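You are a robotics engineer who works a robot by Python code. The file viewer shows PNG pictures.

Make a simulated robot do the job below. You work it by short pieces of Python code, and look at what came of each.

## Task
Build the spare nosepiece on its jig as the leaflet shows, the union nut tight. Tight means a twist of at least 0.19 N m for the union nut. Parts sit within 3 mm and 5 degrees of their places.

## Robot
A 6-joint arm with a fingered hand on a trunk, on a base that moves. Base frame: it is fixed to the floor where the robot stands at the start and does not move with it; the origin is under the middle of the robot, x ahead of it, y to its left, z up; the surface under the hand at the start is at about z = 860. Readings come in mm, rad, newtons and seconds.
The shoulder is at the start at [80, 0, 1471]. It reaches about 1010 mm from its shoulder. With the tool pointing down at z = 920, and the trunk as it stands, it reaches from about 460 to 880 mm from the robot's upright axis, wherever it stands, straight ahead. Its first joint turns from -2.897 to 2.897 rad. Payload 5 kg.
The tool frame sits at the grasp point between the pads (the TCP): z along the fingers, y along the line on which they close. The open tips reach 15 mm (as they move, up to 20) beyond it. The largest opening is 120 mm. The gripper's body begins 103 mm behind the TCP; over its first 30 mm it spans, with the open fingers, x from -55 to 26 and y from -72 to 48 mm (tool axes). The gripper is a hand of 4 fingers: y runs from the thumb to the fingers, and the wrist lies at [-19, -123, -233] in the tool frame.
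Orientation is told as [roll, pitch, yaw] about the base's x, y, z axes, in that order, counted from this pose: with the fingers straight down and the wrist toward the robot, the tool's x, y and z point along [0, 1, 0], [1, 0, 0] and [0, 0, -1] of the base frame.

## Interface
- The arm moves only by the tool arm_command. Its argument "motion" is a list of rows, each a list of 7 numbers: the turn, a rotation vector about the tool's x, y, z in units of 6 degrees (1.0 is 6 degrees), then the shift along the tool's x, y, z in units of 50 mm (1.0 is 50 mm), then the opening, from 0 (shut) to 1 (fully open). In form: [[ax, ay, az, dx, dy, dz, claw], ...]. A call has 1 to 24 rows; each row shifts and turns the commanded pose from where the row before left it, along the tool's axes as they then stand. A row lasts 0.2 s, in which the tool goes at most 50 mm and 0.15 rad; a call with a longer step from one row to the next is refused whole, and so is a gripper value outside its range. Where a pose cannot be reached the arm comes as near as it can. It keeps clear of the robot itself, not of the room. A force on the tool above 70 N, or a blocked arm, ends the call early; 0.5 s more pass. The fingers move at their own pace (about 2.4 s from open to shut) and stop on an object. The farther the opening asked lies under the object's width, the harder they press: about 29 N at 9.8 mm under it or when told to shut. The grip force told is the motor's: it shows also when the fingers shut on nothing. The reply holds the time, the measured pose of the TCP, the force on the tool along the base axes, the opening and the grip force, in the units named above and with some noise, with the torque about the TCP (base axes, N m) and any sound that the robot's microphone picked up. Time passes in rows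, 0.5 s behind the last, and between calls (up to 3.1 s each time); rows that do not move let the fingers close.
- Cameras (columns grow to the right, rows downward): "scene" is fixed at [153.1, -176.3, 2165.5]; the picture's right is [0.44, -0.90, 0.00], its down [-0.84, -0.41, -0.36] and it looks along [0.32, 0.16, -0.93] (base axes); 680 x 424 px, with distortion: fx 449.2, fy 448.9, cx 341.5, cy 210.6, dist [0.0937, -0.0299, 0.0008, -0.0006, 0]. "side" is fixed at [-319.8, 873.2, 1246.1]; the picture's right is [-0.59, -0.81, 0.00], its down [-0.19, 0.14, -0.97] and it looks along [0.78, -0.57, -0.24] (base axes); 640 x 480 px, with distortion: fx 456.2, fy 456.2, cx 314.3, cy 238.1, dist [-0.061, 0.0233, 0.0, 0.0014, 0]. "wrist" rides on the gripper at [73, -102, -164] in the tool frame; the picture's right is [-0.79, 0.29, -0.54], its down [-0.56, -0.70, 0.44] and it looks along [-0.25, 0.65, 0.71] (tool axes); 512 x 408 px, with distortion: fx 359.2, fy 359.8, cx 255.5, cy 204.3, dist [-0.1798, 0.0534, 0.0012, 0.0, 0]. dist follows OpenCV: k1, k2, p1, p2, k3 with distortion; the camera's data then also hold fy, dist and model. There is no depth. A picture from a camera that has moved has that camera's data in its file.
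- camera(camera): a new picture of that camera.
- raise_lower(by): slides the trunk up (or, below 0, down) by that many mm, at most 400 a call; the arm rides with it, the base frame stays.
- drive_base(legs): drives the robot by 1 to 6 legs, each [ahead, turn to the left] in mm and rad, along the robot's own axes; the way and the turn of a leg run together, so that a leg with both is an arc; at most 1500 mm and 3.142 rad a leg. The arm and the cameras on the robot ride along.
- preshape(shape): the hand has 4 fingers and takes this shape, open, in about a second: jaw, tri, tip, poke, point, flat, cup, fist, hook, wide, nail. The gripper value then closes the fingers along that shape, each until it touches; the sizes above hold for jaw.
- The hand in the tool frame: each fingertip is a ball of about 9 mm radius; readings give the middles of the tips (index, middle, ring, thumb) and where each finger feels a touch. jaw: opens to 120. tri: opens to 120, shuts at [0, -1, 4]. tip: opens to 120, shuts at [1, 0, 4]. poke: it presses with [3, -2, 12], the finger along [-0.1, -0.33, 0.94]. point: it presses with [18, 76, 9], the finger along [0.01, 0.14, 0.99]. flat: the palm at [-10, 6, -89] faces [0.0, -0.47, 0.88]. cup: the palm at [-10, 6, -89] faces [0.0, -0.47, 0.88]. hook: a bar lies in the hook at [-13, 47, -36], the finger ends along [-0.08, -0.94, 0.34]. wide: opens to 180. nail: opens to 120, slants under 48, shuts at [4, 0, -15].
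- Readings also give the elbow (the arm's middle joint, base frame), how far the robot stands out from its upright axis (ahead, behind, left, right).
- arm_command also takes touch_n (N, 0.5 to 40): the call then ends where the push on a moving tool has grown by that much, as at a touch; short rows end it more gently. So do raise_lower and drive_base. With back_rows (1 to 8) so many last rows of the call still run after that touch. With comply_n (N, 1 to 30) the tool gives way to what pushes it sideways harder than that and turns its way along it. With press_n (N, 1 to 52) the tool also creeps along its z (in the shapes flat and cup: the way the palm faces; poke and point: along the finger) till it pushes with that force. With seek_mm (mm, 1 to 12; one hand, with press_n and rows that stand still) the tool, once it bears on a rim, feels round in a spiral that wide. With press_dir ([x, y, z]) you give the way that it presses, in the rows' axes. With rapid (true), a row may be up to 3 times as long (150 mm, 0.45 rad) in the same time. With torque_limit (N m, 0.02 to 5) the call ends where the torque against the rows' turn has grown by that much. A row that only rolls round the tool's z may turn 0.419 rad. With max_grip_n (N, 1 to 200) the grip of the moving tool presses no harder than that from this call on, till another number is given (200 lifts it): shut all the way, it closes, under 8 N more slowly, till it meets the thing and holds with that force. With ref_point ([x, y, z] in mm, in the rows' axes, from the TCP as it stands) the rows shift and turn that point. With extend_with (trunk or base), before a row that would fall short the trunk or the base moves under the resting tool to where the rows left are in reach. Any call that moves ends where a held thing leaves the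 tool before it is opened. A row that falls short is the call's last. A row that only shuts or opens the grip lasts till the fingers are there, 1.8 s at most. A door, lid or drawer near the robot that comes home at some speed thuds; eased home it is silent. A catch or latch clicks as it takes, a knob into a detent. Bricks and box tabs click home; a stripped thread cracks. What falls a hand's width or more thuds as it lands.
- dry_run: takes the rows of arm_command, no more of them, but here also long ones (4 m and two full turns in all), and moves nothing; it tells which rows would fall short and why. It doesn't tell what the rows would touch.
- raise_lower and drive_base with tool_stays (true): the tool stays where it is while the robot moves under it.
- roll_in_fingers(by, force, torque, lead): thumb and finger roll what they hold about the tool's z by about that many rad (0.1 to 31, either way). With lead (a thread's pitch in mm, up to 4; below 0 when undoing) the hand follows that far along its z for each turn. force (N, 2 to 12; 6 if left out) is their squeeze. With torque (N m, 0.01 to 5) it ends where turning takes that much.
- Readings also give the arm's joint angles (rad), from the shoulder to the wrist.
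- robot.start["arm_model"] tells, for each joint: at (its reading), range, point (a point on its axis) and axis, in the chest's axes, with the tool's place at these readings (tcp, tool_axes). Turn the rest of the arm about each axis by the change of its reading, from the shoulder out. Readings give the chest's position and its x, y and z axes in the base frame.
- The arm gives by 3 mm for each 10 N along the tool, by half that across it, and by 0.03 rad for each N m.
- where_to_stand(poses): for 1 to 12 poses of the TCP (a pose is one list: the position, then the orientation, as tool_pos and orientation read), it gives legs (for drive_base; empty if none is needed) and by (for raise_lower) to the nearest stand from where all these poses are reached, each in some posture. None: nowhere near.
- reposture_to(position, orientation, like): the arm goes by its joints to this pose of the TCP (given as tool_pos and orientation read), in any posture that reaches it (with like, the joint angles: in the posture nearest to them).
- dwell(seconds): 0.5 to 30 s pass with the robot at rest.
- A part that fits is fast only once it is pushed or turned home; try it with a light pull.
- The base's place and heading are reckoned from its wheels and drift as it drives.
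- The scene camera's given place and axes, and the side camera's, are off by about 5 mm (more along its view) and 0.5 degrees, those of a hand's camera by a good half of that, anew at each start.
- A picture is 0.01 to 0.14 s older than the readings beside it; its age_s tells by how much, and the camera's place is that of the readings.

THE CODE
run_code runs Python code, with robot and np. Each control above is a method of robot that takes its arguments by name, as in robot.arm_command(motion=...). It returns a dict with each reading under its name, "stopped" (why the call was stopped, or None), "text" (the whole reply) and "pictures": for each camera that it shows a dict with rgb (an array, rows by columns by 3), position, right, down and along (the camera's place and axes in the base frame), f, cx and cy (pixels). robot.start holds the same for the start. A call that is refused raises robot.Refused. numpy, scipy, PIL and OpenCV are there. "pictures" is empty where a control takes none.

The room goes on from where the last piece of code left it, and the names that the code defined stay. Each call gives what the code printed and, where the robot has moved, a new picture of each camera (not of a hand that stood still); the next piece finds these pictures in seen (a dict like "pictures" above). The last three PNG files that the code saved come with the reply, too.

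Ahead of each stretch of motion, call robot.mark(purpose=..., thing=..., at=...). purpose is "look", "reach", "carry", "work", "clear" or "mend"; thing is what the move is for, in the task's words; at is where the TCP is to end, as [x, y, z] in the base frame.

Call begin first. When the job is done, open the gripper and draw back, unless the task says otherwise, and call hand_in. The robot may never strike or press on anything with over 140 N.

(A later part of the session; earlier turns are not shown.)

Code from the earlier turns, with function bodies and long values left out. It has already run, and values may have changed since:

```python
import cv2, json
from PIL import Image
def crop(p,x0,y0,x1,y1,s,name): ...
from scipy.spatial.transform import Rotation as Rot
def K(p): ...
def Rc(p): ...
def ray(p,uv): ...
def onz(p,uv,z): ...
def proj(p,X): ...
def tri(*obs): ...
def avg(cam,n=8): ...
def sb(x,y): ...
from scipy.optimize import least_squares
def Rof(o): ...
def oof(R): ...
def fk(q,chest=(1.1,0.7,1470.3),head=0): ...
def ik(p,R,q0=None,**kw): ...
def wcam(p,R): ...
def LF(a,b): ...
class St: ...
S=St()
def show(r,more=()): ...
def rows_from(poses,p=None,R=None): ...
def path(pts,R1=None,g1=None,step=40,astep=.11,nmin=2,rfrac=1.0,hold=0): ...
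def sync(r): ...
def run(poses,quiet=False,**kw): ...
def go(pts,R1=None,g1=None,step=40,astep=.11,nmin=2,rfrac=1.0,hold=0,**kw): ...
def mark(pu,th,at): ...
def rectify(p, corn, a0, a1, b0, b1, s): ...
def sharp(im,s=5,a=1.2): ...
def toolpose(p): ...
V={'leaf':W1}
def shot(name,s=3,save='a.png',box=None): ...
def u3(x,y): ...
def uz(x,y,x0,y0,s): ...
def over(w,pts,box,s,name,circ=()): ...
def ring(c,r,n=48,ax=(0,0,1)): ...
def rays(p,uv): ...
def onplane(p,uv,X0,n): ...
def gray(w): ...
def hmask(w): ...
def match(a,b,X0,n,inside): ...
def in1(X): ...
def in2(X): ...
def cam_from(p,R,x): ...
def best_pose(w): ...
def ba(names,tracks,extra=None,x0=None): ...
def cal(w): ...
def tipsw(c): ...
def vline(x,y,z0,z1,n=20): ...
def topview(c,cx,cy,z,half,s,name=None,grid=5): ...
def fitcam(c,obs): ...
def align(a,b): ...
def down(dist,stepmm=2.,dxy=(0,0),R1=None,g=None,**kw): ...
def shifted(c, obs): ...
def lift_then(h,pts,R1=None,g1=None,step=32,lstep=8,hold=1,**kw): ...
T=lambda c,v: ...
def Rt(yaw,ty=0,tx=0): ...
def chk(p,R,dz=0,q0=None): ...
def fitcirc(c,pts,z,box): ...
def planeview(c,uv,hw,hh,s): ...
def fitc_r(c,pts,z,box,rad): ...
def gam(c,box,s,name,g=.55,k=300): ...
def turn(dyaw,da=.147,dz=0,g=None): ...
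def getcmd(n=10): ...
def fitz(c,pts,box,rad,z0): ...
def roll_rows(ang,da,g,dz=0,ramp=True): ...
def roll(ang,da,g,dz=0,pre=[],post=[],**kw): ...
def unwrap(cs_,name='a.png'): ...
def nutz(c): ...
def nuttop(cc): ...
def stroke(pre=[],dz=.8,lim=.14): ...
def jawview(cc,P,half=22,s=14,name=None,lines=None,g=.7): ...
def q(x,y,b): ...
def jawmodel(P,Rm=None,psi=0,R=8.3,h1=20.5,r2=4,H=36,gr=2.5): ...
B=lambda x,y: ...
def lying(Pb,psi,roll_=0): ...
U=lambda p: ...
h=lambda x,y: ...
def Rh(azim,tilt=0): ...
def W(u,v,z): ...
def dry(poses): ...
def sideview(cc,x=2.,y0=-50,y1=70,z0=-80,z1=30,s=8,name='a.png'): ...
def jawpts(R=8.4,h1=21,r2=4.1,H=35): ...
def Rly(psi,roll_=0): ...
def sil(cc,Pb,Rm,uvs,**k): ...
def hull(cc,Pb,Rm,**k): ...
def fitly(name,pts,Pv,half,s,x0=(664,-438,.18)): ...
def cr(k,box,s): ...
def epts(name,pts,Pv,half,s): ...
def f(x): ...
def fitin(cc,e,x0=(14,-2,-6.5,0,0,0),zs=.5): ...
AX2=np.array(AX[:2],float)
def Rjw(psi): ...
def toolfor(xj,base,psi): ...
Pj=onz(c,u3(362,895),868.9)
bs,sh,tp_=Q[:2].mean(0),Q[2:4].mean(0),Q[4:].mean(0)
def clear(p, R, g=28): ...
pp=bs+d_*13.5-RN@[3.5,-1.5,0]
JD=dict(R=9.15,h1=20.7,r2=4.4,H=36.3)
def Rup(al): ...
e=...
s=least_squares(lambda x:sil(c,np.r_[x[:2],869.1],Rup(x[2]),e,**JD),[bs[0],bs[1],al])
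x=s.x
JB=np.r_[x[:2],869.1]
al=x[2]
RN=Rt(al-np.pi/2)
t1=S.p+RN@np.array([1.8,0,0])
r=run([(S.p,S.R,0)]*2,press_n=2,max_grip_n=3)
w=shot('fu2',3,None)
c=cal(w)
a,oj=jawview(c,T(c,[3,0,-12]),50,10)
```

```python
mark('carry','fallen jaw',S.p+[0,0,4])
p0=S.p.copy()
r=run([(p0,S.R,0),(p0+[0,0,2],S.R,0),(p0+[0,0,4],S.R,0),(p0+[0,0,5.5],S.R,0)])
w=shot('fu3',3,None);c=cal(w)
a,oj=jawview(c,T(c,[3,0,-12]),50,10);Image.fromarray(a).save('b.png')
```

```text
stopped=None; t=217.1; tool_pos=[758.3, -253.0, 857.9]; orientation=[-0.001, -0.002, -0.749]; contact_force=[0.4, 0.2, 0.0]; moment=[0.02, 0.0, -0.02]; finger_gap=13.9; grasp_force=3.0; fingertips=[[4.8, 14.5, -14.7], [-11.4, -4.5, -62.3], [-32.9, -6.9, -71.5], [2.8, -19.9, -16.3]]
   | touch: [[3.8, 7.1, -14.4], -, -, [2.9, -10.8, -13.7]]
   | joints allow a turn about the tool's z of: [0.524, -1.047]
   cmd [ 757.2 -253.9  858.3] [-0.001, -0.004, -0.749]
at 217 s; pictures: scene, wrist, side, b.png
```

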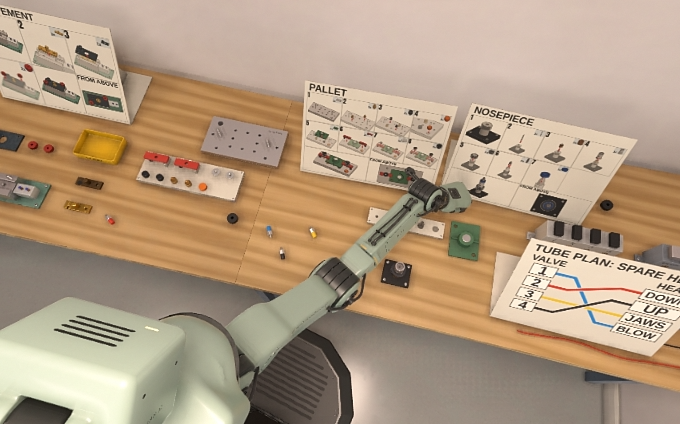

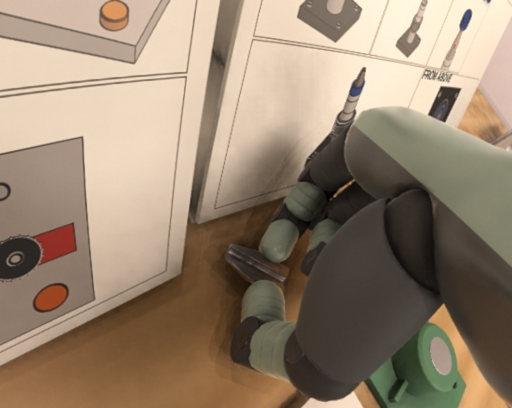

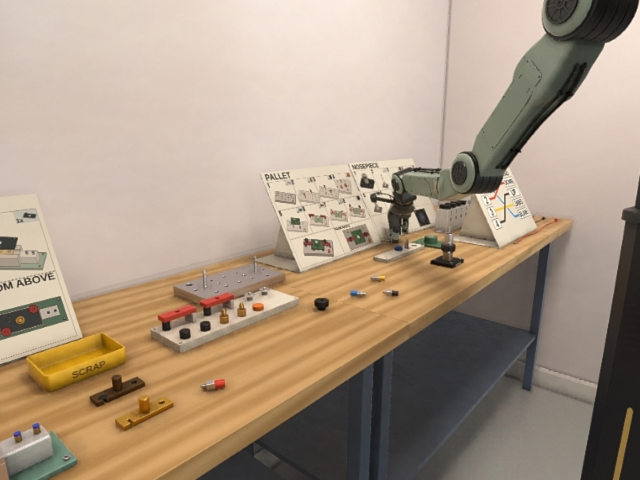

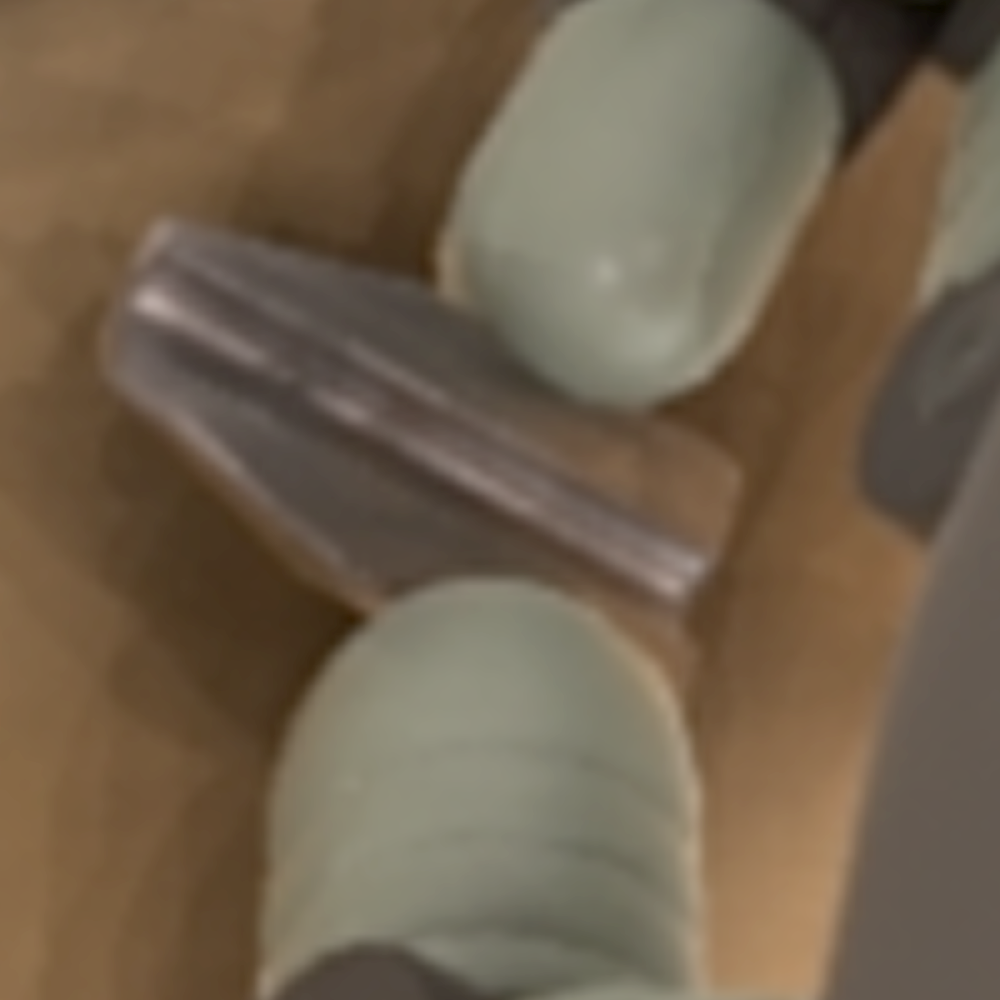

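```python
def Rlv(psi):
    z=np.array([np.cos(psi),np.sin(psi),0]);x=np.array([0,0,1.]);return np.c_[x,np.cross(z,x),z]
qn=S.r['joint angles'];print(qn)
for ps_ in(-77,-50,-20,13,47,75,90,103):
    R_=Rlv(np.radians(ps_));p_=np.r_[AX2,947]-R_@[-10.5,-1.8,-15]
    for dz in(-10,85): print(ps_,dz,chk(p_,R_,dz))
def swing(R1,p1,via,n=11):
    ps=path(via+[p1],R1,step=200,astep=10,nmin=n);return ps
for ps_ in(-77,103):
    R_=Rlv(np.radians(ps_));p_=np.r_[AX2,975]-R_@[-10.5,-1.8,-15]
    dry(swing(R_,p_,[S.p+[-30,30,100],p_+[50,0,30]],16)+[(p_-[0,0,29],R_,0)])
```

```text
[0.309, 0.613, 0.0, 0.908, -0.323, -0.946, 0.552]
-77 -10 q=[-0.07  0.33  0.    0.9   1.74  2.01  0.38] e=0.025 elbow=[ 251.   12. 1088.] wrist=[557.  33. 938.]
-77 85 q=[-0.08  0.57  0.    0.21 -1.2  -1.84 -2.3 ] e=0.099 elbow=[ 332.   20. 1233.] wrist=[542.  37. 964.]
-50 -10 q=[-0.11  0.01  0.    1.32  1.58  1.62  0.23] e=0.000 elbow=[ 125.    5. 1054.] wrist=[445.  39. 938.]
-50 85 q=[-0.11  0.17  0.    0.81  1.6   1.62  0.6 ] e=0.000 elbow=[ 187.   12. 1161.] wrist=[445.  39. 938.]
-20 -10 q=[ 0.07 -0.27  0.    1.6   1.39  0.95  0.3 ] e=0.000 elbow=[  10.    6. 1058.] wrist=[329. -17. 938.]
-20 85 q=[ 0.07 -0.15  0.    1.17  1.2   1.03  0.65] e=0.000 elbow=[  59.    2. 1147.] wrist=[329. -17. 938.]
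13 -10 q=[ 0.67 -0.34  0.    1.65 -0.79  0.36  2.33] e=0.000 elbow=[   4.   62. 1063.] wrist=[ 253. -137.  938.]
13 85 q=[ 0.67 -0.21  0.    1.23 -0.46  0.6   1.96] e=0.000 elbow=[  43.   31. 1149.] wrist=[ 253. -137.  938.]
47 -10 q=[ 1.02 -0.07  0.    1.42  1.66 -1.2  -0.24] e=0.000 elbow=[  86.   -8. 1052.] wrist=[ 255. -282.  938.]
47 85 q=[ 1.02  0.07  0.    0.94  1.78 -1.25 -0.59] e=0.000 elbow=[ 115.  -55. 1152.] wrist=[ 255. -282.  938.]
75 -10 q=[ 1.02  0.26  0.    1.01  1.54 -1.67 -0.3 ] e=0.000 elbow=[ 155. -119. 1076.] wrist=[ 319. -385.  938.]
75 85 q=[ 1.02  0.54  0.    0.21  1.48 -1.61 -0.83] e=0.045 elbow=[ 208. -206. 1226.] wrist=[ 313. -379.  950.]
90 -10 q=[ 0.97  0.48  0.    0.65  1.43 -1.86 -0.46] e=0.000 elbow=[ 207. -184. 1118.] wrist=[ 372. -424.  938.]
90 85 q=[ 0.99  0.6   0.    0.21  1.31 -1.69 -0.8 ] e=0.163 elbow=[ 226. -219. 1242.] wrist=[ 347. -403.  981.]
103 -10 q=[ 0.92  0.73  0.    0.21  1.25 -1.93 -0.7 ] e=0.054 elbow=[ 262. -239. 1183.] wrist=[ 414. -440.  951.]
103 85 q=[ 0.95  0.66  0.    0.21  1.18 -1.76 -0.81] e=0.267 elbow=[ 243. -226. 1256.] wrist=[ 379. -416. 1006.]
would fall short: row 13, 14, 15, 16, 17 (row 13: joint 6 at its end (1 is at the shoulder); short by 5.0 mm and 0.035 rad; the last pose is in reach with the trunk moved by 50.0 mm; with extend_with the robot looks for a place from which the rows are in reach)
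fingertips at the last pose, as now bent (base frame): [[478.0, -208.0, 962.0], [486.0, -158.0, 946.0], [486.0, -148.0, 924.0], [510.0, -199.0, 959.0]]
would fall short: row 17 (row 17: joint 5 at its end (1 is at the shoulder); short by 19.0 mm and 0.0 rad; the last pose is in reach with the trunk moved by -50.0 mm; with extend_with the robot looks for a place from which the rows are in reach)
fingertips at the last pose, as now bent (base frame): [[509.0, -201.0, 962.0], [502.0, -251.0, 946.0], [501.0, -261.0, 924.0], [477.0, -210.0, 959.0]]
at 217 s; pictures: scene, wrist, side
```

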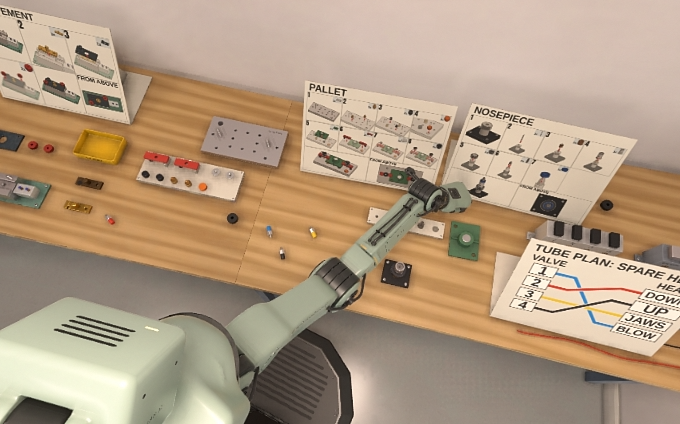

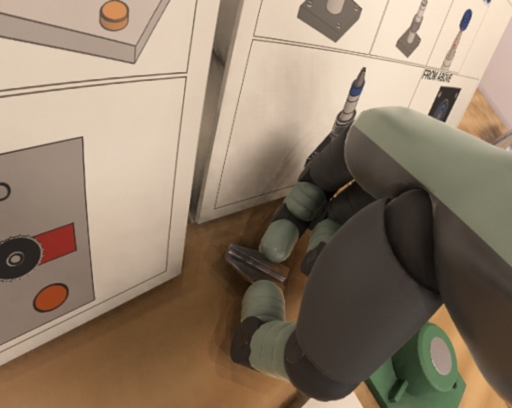

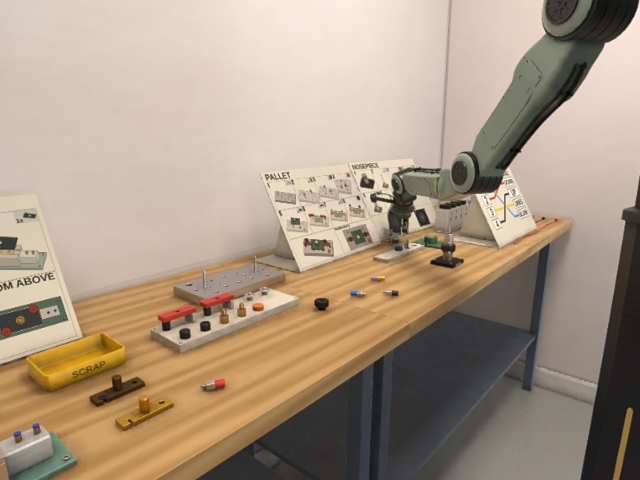

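```python
def tl(r): return [l for l in r['text'].split('\n') if l.startswith(('t:','finger_gap','grasp_force','fingertips','touch','stopped','heard'))]
for i in range(3):
    r=robot.dwell(seconds=2);S.r=r;print(tl(r))
w=shot('fu4',3,None);c=cal(w)
def pair(k1,k2,name='b.png',P_=(3,0,-12),half=40,s=9):
    o=[]
    for k in(k1,k2):
        cc=cal(V[k]);im=jawview(cc,T(cc,P_),half,s)[0]
        for x in range(0,im.shape[1],5*s):
            for y in range(0,im.shape[0],5*s): cv2.circle(im,(x,y),1,(0,255,0),-1)
        o.append(im)
    Image.fromarray(np.hstack(o)).save(name)
pair('fu3','fu4')
```

```text
['t: 219.1', 'finger_gap: 13.9', 'grasp_force: 3.5', 'fingertips: [[4.8, 14.5, -14.7], [-11.4, -4.5, -62.3], [-32.9, -6.9, -71.5], [2.8, -19.9, -16.3]]', 'touch: [[4.0, 7.4, -13.7], -, -, [3.0, -11.3, -14.2]]']
['t: 221.1', 'finger_gap: 10.8', 'grasp_force: 3.2', 'fingertips: [[5.1, 12.4, -15.2], [-11.4, -4.5, -62.3], [-32.9, -6.9, -71.5], [2.8, -17.5, -17.4]]', 'touch: [[3.7, 5.2, -13.5], -, -, [4.2, -10.7, -7.5]]']
['t: 223.1', 'finger_gap: 10.8', 'grasp_force: 3.0', 'fingertips: [[5.1, 12.4, -15.2], [-11.4, -4.5, -62.3], [-32.9, -6.9, -71.5], [2.8, -17.5, -17.4]]', 'touch: [[3.6, 5.1, -14.1], -, -, [4.6, -10.8, -6.6]]']
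at 223 s; pictures: scene, wrist, side, b.png
```

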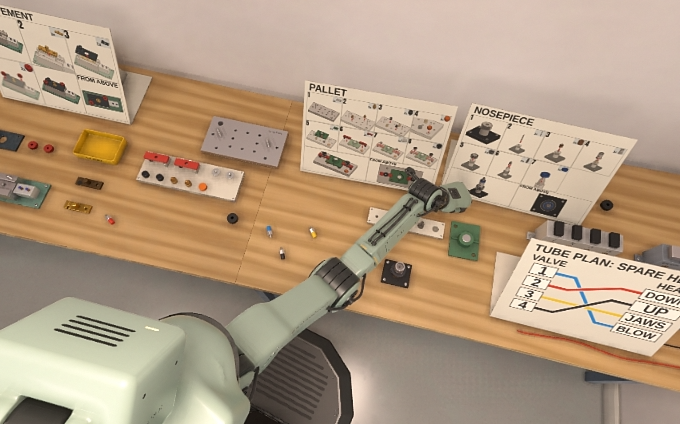

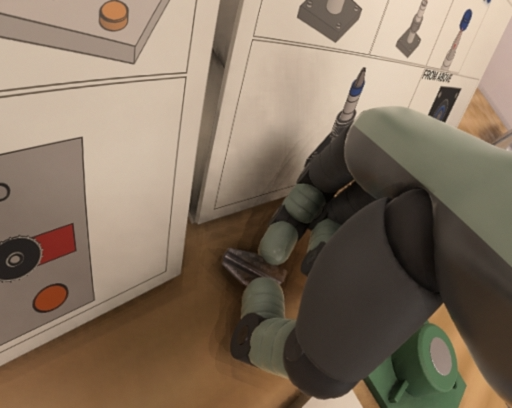

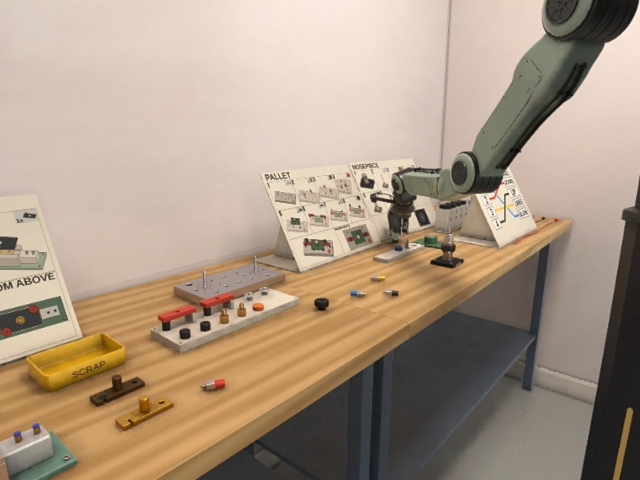

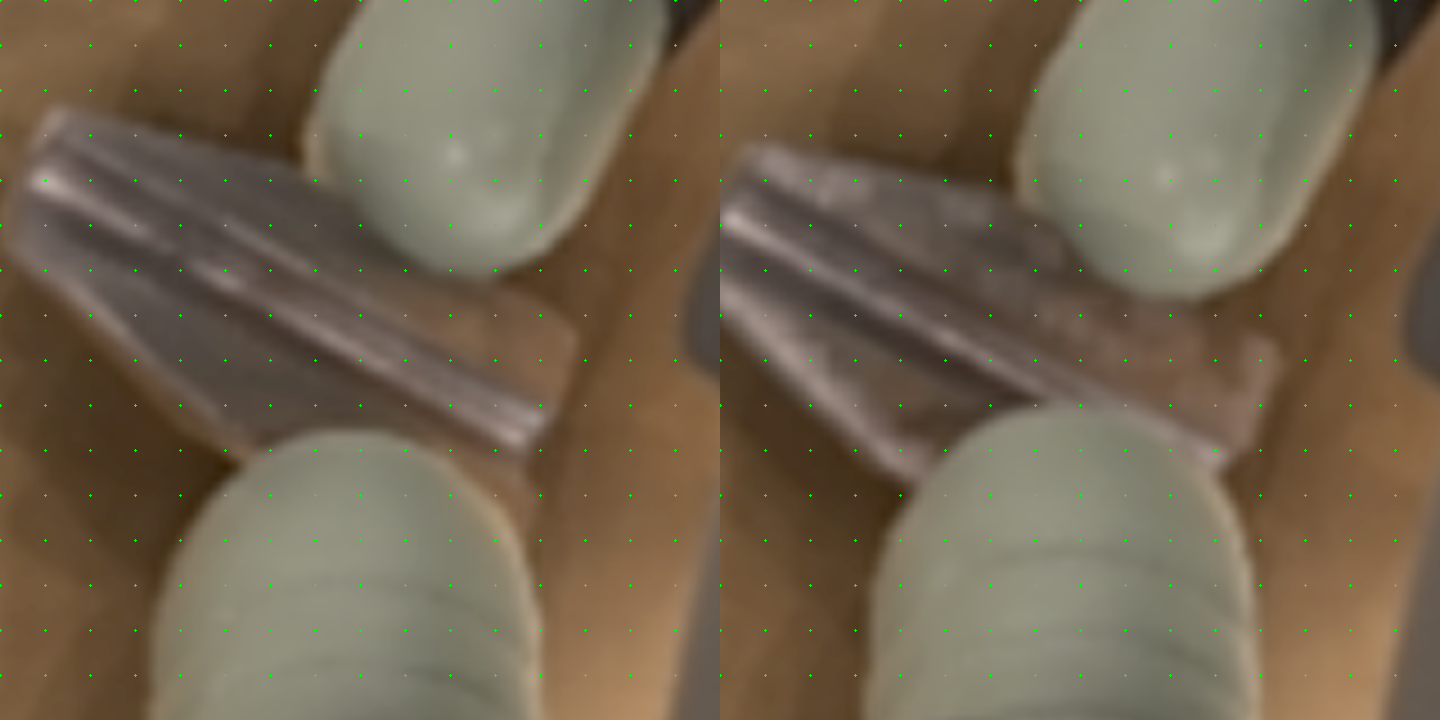

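```python
mark('mend','fallen jaw',S.p+[0,0,1])
S.p=np.array([757.8,-253.4,858.1])
r=run([(S.p,S.R,25/120)]*2)
r=robot.dwell(seconds=1.0);S.r=r
w=shot('fu5',3,None);c=cal(w);print(tl(r),c['tp'],r['tool_pos'])
a,oj=jawview(c,T(c,[3,0,-12]),50,10);Image.fromarray(a).save('b.png')
```

```text
stopped=None; t=224.5; tool_pos=[758.5, -253.1, 858.0]; orientation=[-0.001, -0.002, -0.749]; contact_force=[-0.7, -0.5, 0.5]; moment=[0.02, -0.01, 0.01]; finger_gap=24.4; grasp_force=0.0; fingertips=[[3.8, 22.3, -13.6], [-10.8, -4.1, -55.3], [-33.3, -7.6, -66.7], [3.2, -23.4, -15.7]]
   | mean force: [-0.04, 0.0, 0.03]
   | joints allow a turn about the tool's z of: [0.524, -1.047]
   cmd [ 757.8 -253.4  858.1] [-0.001, -0.004, -0.749]
['t: 225.5', 'finger_gap: 24.4', 'grasp_force: 0.0', 'fingertips: [[3.8, 22.3, -13.6], [-10.8, -4.1, -55.3], [-33.3, -7.6, -66.7], [3.2, -23.4, -15.7]]'] [ 757.76 -253.56  857.35] [758.5, -253.1, 858.0]
at 226 s; pictures: scene, wrist, side, b.png
```

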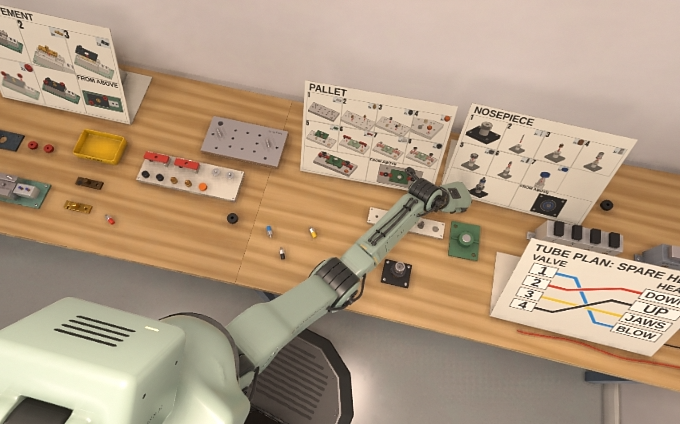

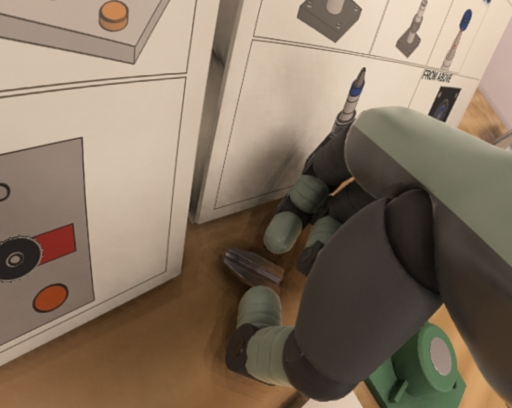

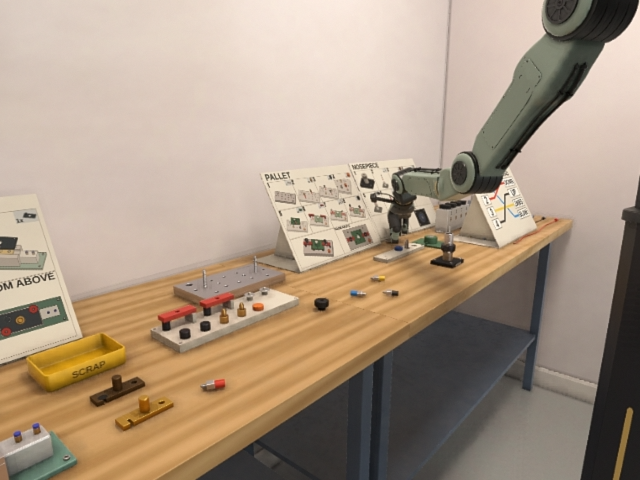

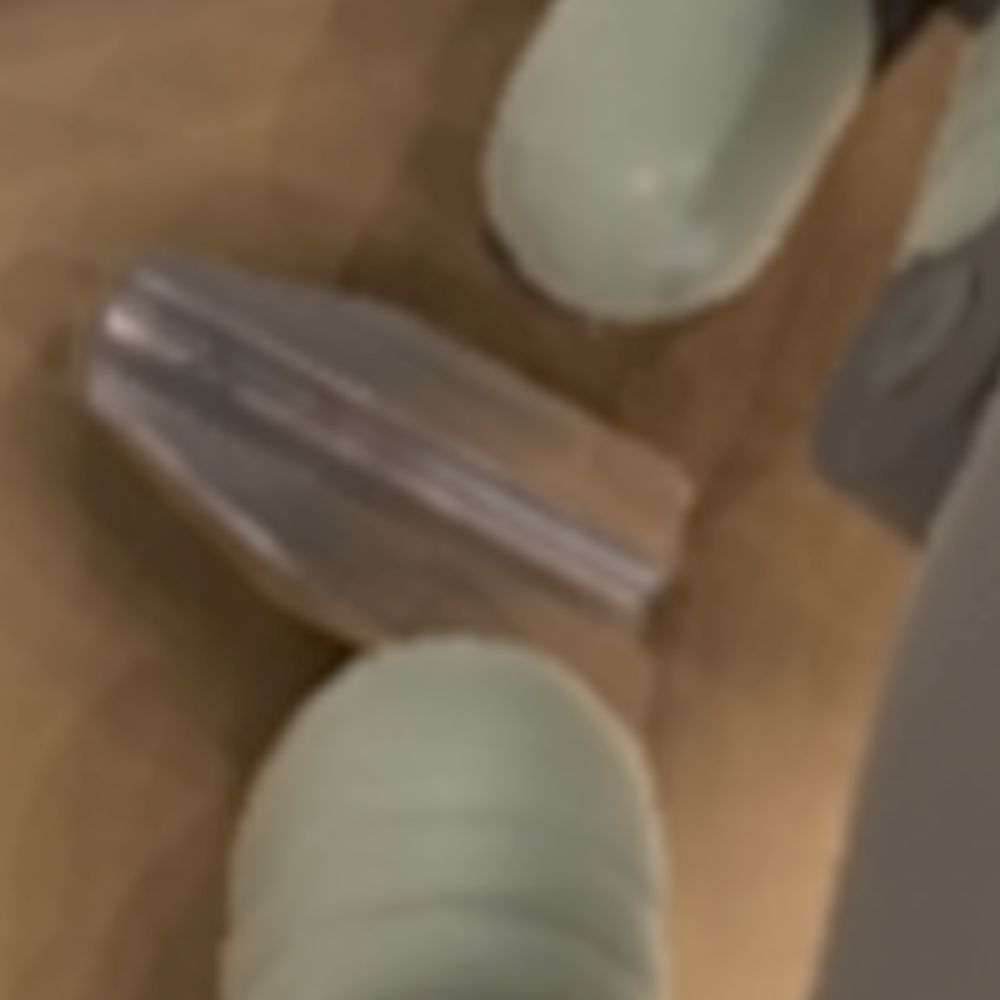

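```python
Rju=np.c_[[0,0,1.],np.cross([1,0,0],[0,0,1.]),[1,0,0.]]   # jaw x -> tool +z, jaw z -> tool +x
def flatpts(cc,uv,z):
    o,d=ray(cc,uv);o=cc['tR'].T@(o-cc['tp']);d=cc['tR'].T@d;return o+d*(z-o[2])/d[2]
def fitu(cc,e,x0,sg=(50,50,.3,.05,.03,1),show_=None,Rj=None,ctr=(3,0,-12)):
    Rj=Rju if Rj is None else Rj
    def f(x): return np.r_[sil(cc,T(cc,x[:3]),cc['tR']@Rot.from_rotvec(x[3:]).as_matrix()@Rj,e,**JD)/.4,(x-x0)/np.array(sg)]
    s=least_squares(f,np.array(x0,float));x=s.x;print(x[:3],np.degrees(x[3:]),(s.fun[:-6]*.4).round(1))
    if show_: Image.fromarray(jawview(cc,T(cc,ctr),50,10,lines=[hull(cc,T(cc,x[:3]),cc['tR']@Rot.from_rotvec(x[3:]).as_matrix()@Rj,**JD)])[0]).save(show_)
    return x
cP=lambda cc:T(cc,[3,0,-12])
c5,e5=epts('fu5',[(150,252),(270,275),(400,303),(540,385),(660,448),(693,490),(665,590),(650,700),(100,305),(78,390),(180,500),(280,600),(360,645)],cP,50,10)
x5=fitu(c5,e5,[-10,0,-11.3,0,0,0],show_='b.png')
c2,e2=epts('fu2',[(190,198),(320,230),(440,268),(660,408),(740,470),(715,570),(690,690),(140,245),(113,325),(210,460),(310,560),(380,605)],cP,50,10)
x2=fitu(c2,e2,[-10,0,-15.1,0,0,0])
c3,e3=epts('fu3',[(160,215),(300,250),(430,285),(680,420),(742,475),(715,570),(700,690),(125,280),(103,380),(210,490),(310,580),(365,612)],cP,50,10)
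x3=fitu(c3,e3,[-10,0,-15.1,0,0,0],sg=(50,50,.3,.1,.1,1))
```

```text
[ -9.05   0.25 -11.18] [-0.51  2.37 -6.28] [-0.2  0.1  0.2 -0.3  0.1  0.2 -0.7 -0.1 -0.3 -0.2  0.1 -0.2  0. ]
[ -9.    -0.21 -15.21] [-0.18  0.62 -2.2 ] [-0.   0.5  0.2 -0.2 -0.  -0.   0.4  0.2 -0.3  0.8 -0.1  0.1]
[ -9.25   0.18 -15.25] [-0.43 -3.24 -3.73] [ 0.8  0.5 -0.1 -0.3  0.1 -0.4  0.7 -0.3  0.4  0.6 -0.   0.2]
at 226 s; pictures: b.png
```

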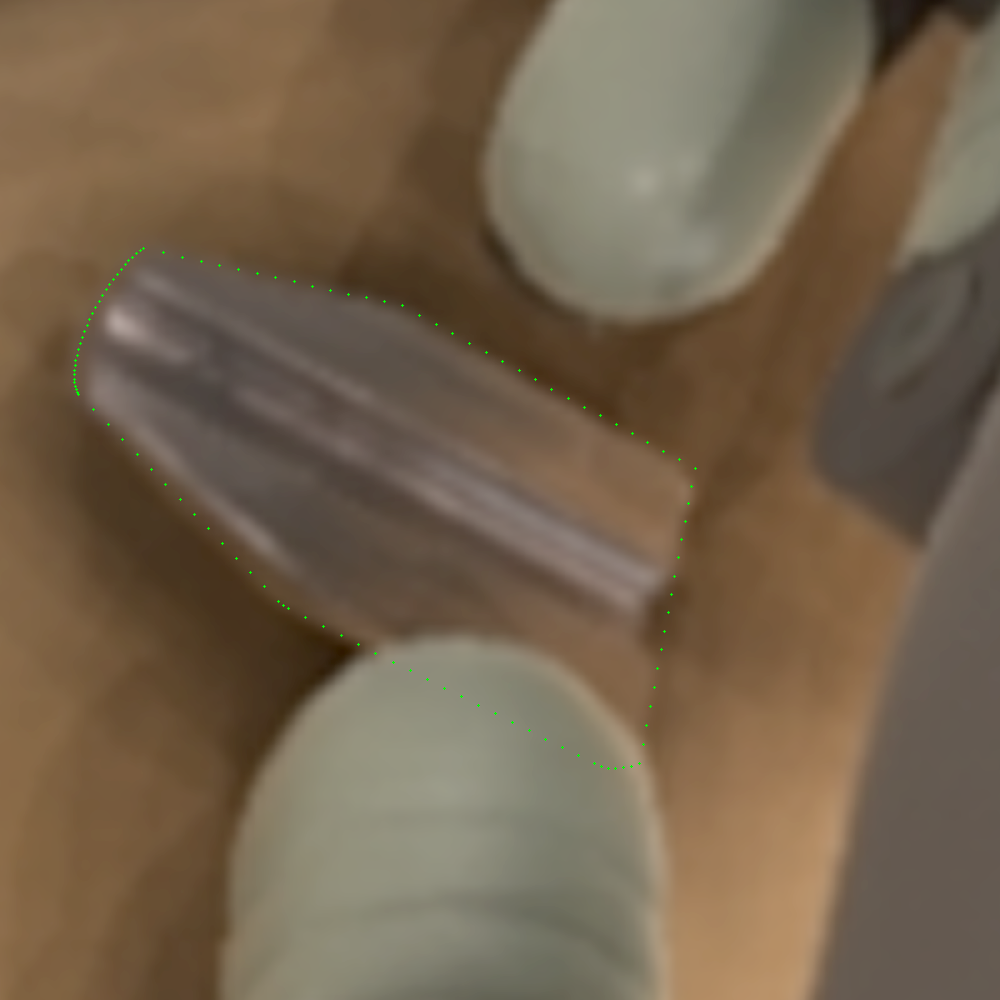

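```python
mark('reach','fallen jaw',S.p+[0,0,1.3])
R1=S.R@Rot.from_rotvec([0,0,np.radians(-3)]).as_matrix();p1=S.p+S.R@np.array([0,-.3,0])+[0,0,1.4]
r=run([(p1,R1,S.g),(p1,R1,S.g),(p1,R1,0),(p1,R1,0)],max_grip_n=5)
w=shot('fu6',3,None);c=cal(w);print(c['tp'])
a,oj=jawview(c,T(c,[3,0,-12]),50,10);Image.fromarray(a).save('b.png')
```

```text
stopped=None; t=227.7; tool_pos=[758.1, -252.8, 859.7]; orientation=[0.0, -0.004, -0.705]; contact_force=[0.2, -0.4, 0.5]; moment=[-0.01, -0.02, 0.01]; finger_gap=9.8; grasp_force=5.2; fingertips=[[5.1, 12.0, -15.0], [-11.2, -5.2, -65.5], [-33.0, -6.4, -74.3], [2.7, -18.9, -16.0]]
   | mean force: [0.09, 0.22, 0.41]
   | touch: [[0.8, 5.2, -8.2], -, -, [0.8, -11.9, -8.2]]
   | joints allow a turn about the tool's z of: [0.698, -1.047]
   cmd [ 757.58 -253.2   859.5 ] [-0.001, -0.004, -0.697]
[ 756.79 -252.85  859.74]
at 228 s; pictures: scene, wrist, side, b.png
```

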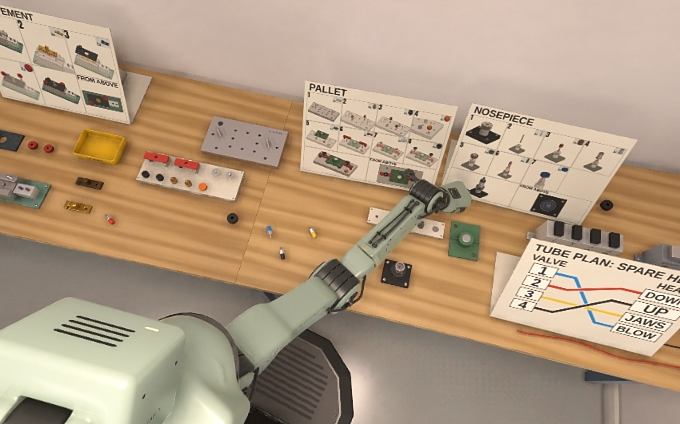

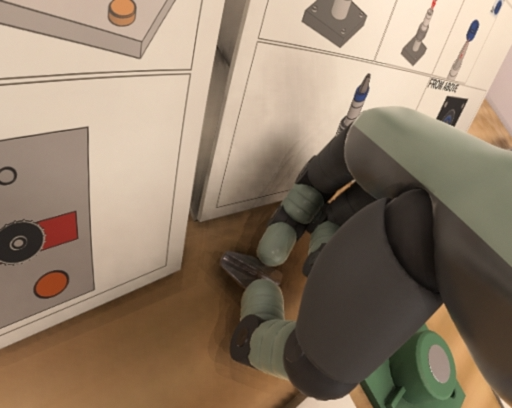

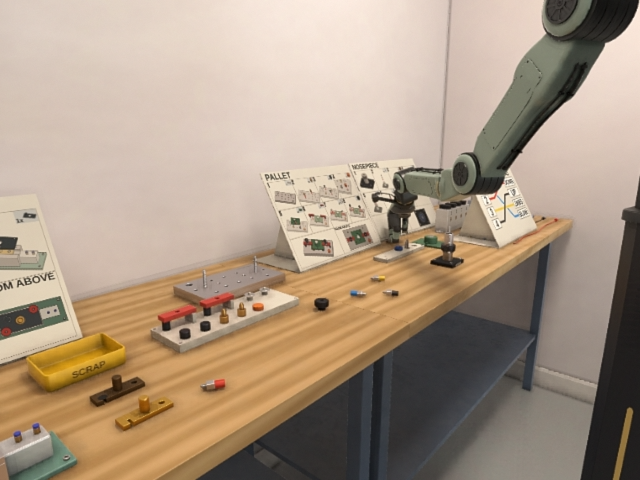

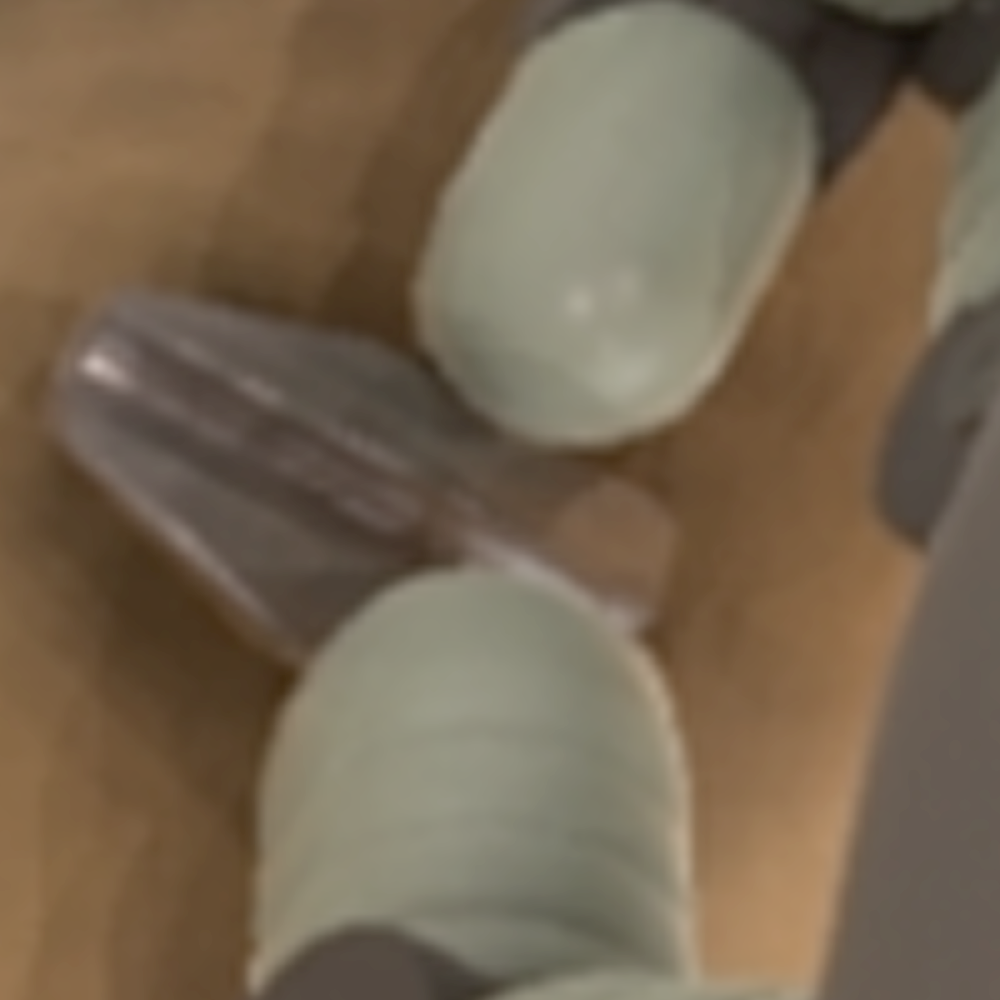

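```python
mark('carry','fallen jaw',S.p+[0,0,4])
p0=S.p.copy()
r=run([(p0+[0,0,1.5],S.R,0),(p0+[0,0,3.5],S.R,0),(p0+[0,0,5],S.R,0)])
shot('fu7',3,None)
for i in range(4):
    r=robot.dwell(seconds=2.5);S.r=r;print(tl(r))
    if 'touch' not in r: break
shot('fu8',3,None);pair('fu7','fu8',P_=(8,0,-10))
```

```text
stopped=None; t=228.7; tool_pos=[757.3, -253.0, 865.4]; orientation=[0.0, -0.004, -0.705]; contact_force=[0.0, 0.2, -0.4]; moment=[0.0, 0.01, 0.02]; finger_gap=9.6; grasp_force=5.7; fingertips=[[5.1, 12.0, -15.0], [-10.6, -3.1, -66.5], [-33.5, -5.8, -76.3], [2.7, -18.9, -16.0]]
   | touch: [[1.2, 5.3, -8.4], -, -, [-0.1, -12.2, -6.8]]
   | joints allow a turn about the tool's z of: [0.698, -1.047]
   cmd [ 757.58 -253.2   864.5 ] [-0.001, -0.004, -0.697]
['t: 231.2', 'finger_gap: 9.6', 'grasp_force: 5.6', 'fingertips: [[5.1, 12.0, -15.0], [-10.6, -3.1, -66.5], [-33.5, -5.8, -76.3], [3.2, -18.6, -15.8]]', 'touch: [[1.6, 4.6, -7.6], -, -, [1.3, -12.2, -7.7]]']
['t: 233.7', 'finger_gap: 7.2', 'grasp_force: 5.5', 'fingertips: [[4.7, 12.6, -13.4], [-10.6, -3.1, -66.5], [-33.5, -5.8, -76.3], [3.5, -16.8, -16.5]]', 'touch: [[0.4, 6.4, -5.9], -, -, [2.5, -10.6, -7.5]]']
['t: 236.2', 'finger_gap: 7.2', 'grasp_force: 4.7', 'fingertips: [[4.7, 12.6, -13.4], [-10.6, -3.1, -66.5], [-33.5, -5.8, -76.3], [3.5, -16.8, -16.5]]', 'touch: [[0.3, 6.3, -6.1], -, -, [2.2, -10.9, -7.6]]']
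['t: 238.7', 'finger_gap: 7.4', 'grasp_force: 4.3', 'fingertips: [[4.8, 12.4, -13.4], [-10.6, -3.1, -66.5], [-33.5, -5.8, -76.3], [2.9, -18.1, -16.0]]', 'touch: [[-0.3, 6.4, -6.0], -, -, [4.0, -10.6, -6.5]]']
at 239 s; pictures: scene, wrist, side, b.png
```

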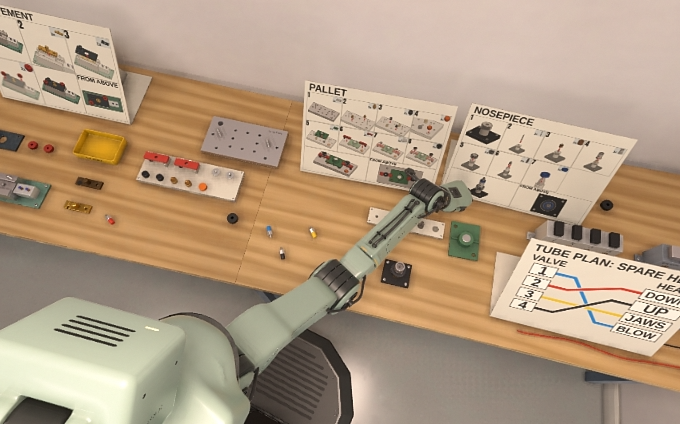

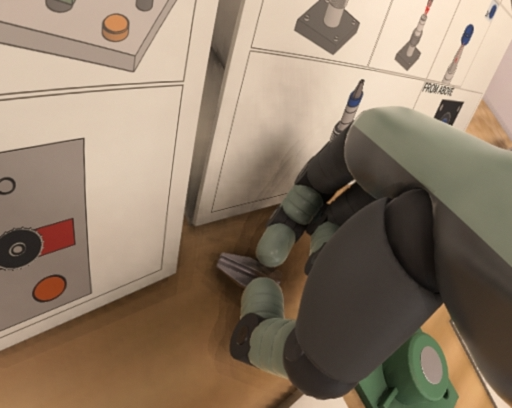

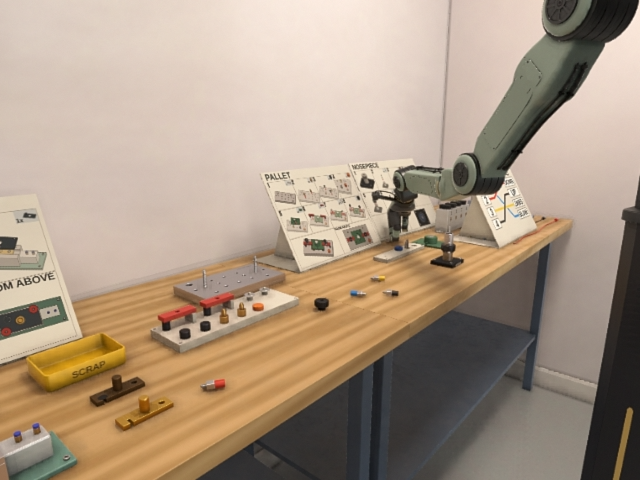

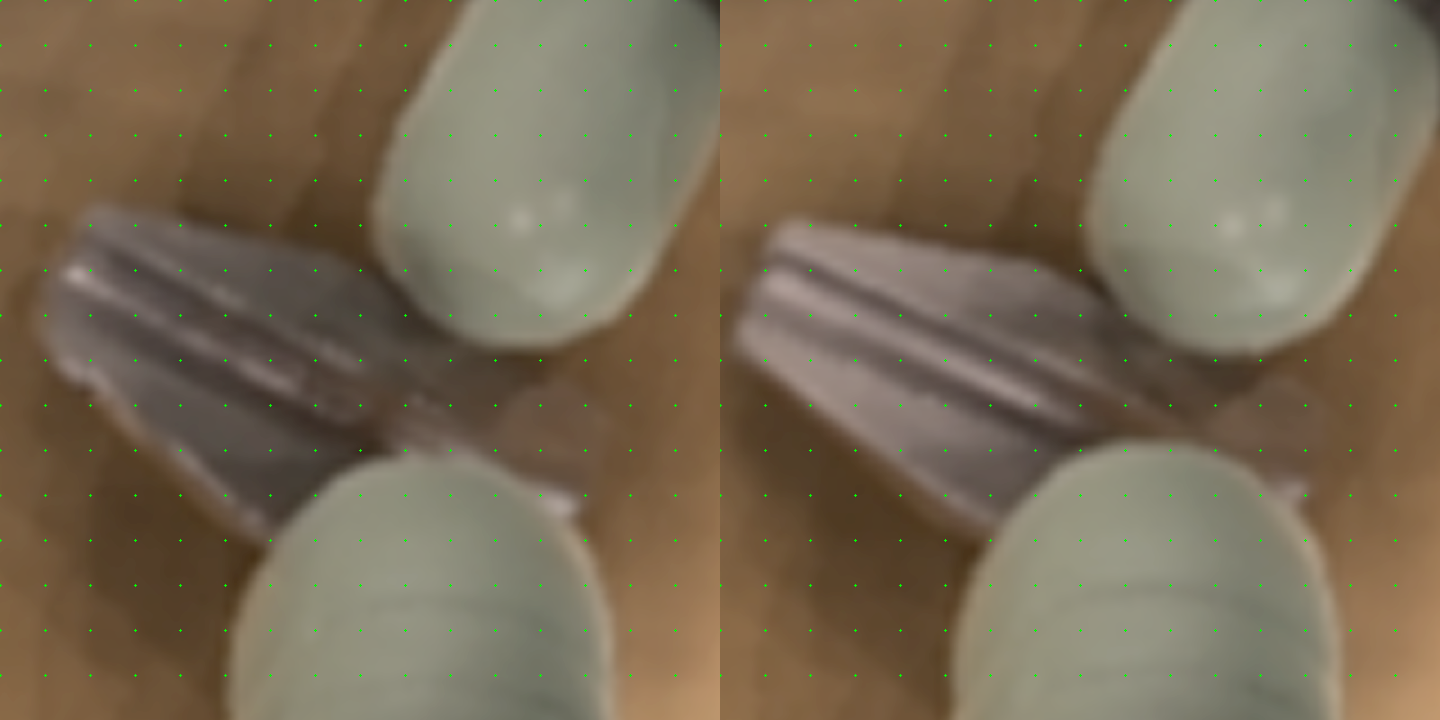

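```python
c7=cal(V['fu7']);c8=cal(V['fu8'])
a,o7=jawview(c7,T(c7,[8,0,-10]),40,12,g=.55);b,o8=jawview(c8,T(c8,[8,0,-10]),40,12,g=.55)
Image.fromarray(a).save('a.png');Image.fromarray(b).save('b.png');print(o7,o8)
```

```text
(215, 228, 12) (215, 228, 12)
at 239 s; pictures: a.png, b.png
```

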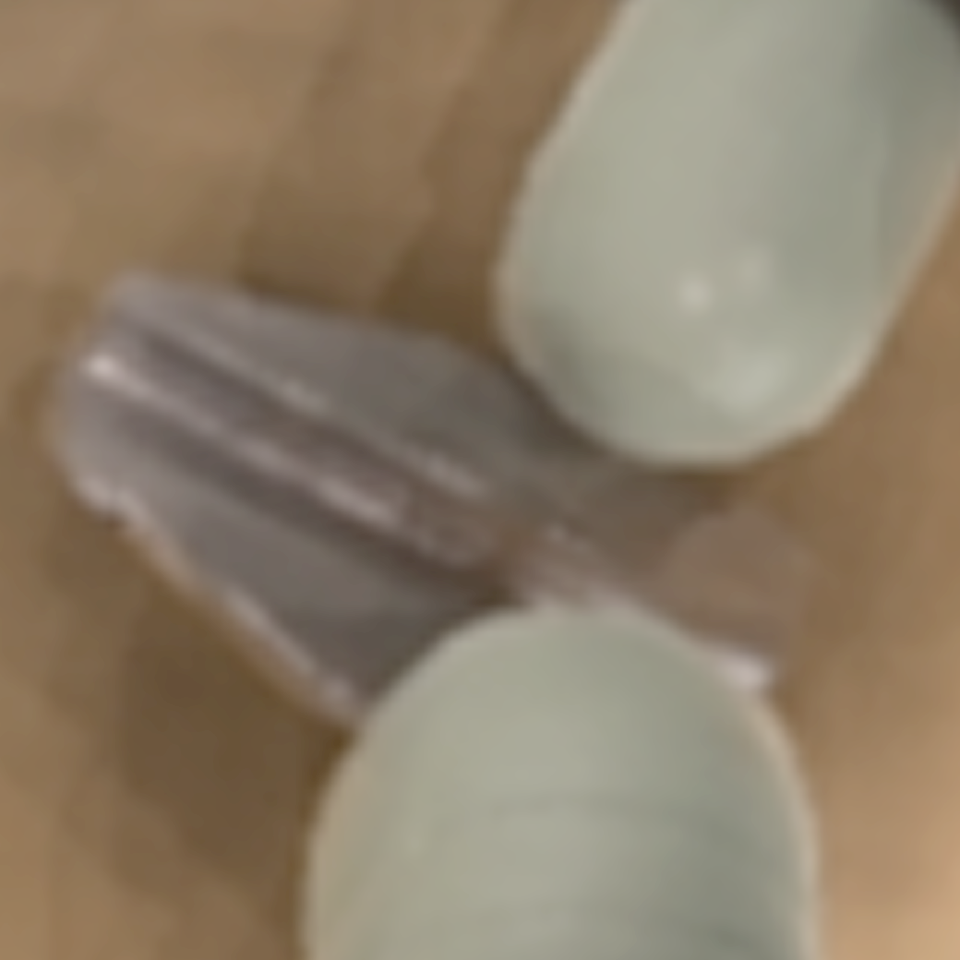

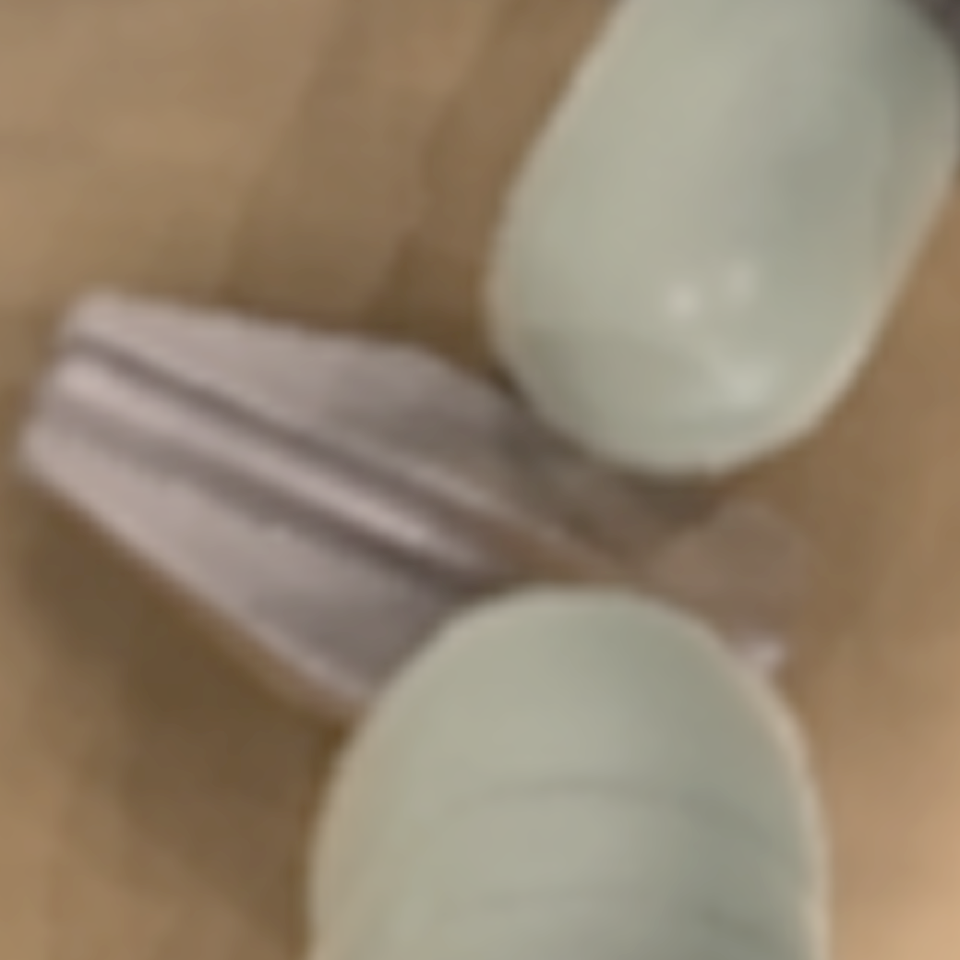

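```python
e7=np.array([uz(x,y,*o7) for x,y in[(125,272),(280,305),(455,342),(750,505),(812,560),(795,650),(75,340),(48,425),(130,545),(230,640),(340,725)]])
e8=np.array([uz(x,y,*o8) for x,y in[(88,288),(250,318),(420,345),(500,392),(770,505),(805,540),(790,650),(48,355),(15,455),(140,565),(260,670),(340,720)]])
x7=fitu(c7,e7,[-9,-1,-9.3,0,0,0],sg=(50,50,1,.1,.3,1),show_='a.png')
x8=fitu(c8,e8,[-9,-1,-11,0,-.2,0],sg=(50,50,1.5,.1,.5,1),show_='b.png')
for x,cc in((x7,c7),(x8,c8)):
    X=jawpts(**JD)@(cc['tR']@Rot.from_rotvec(x[3:]).as_matrix()@Rju).T+T(cc,x[:3]);print('lowest',X[:,2].min(),cc['tp'])
```

```text
[-9.17 -2.16 -9.85] [-4.85 -1.7  -4.16] [ 0.3  0.2  0.2 -0.1 -0.2  0.3  0.  -0.5  0.5  0.2 -0.1]
[ -8.32  -1.58 -11.3 ] [ 5.32 -9.08 -3.52] [ 0.1 -0.   0.3 -0.5  0.2 -0.2  0.2  0.   0.1 -0.  -0.1  0. ]
lowest 866.1967526171366 [ 757.54 -254.    866.21]
lowest 865.2076167646118 [ 757.47 -253.99  866.18]
at 239 s; pictures: a.png, b.png
```

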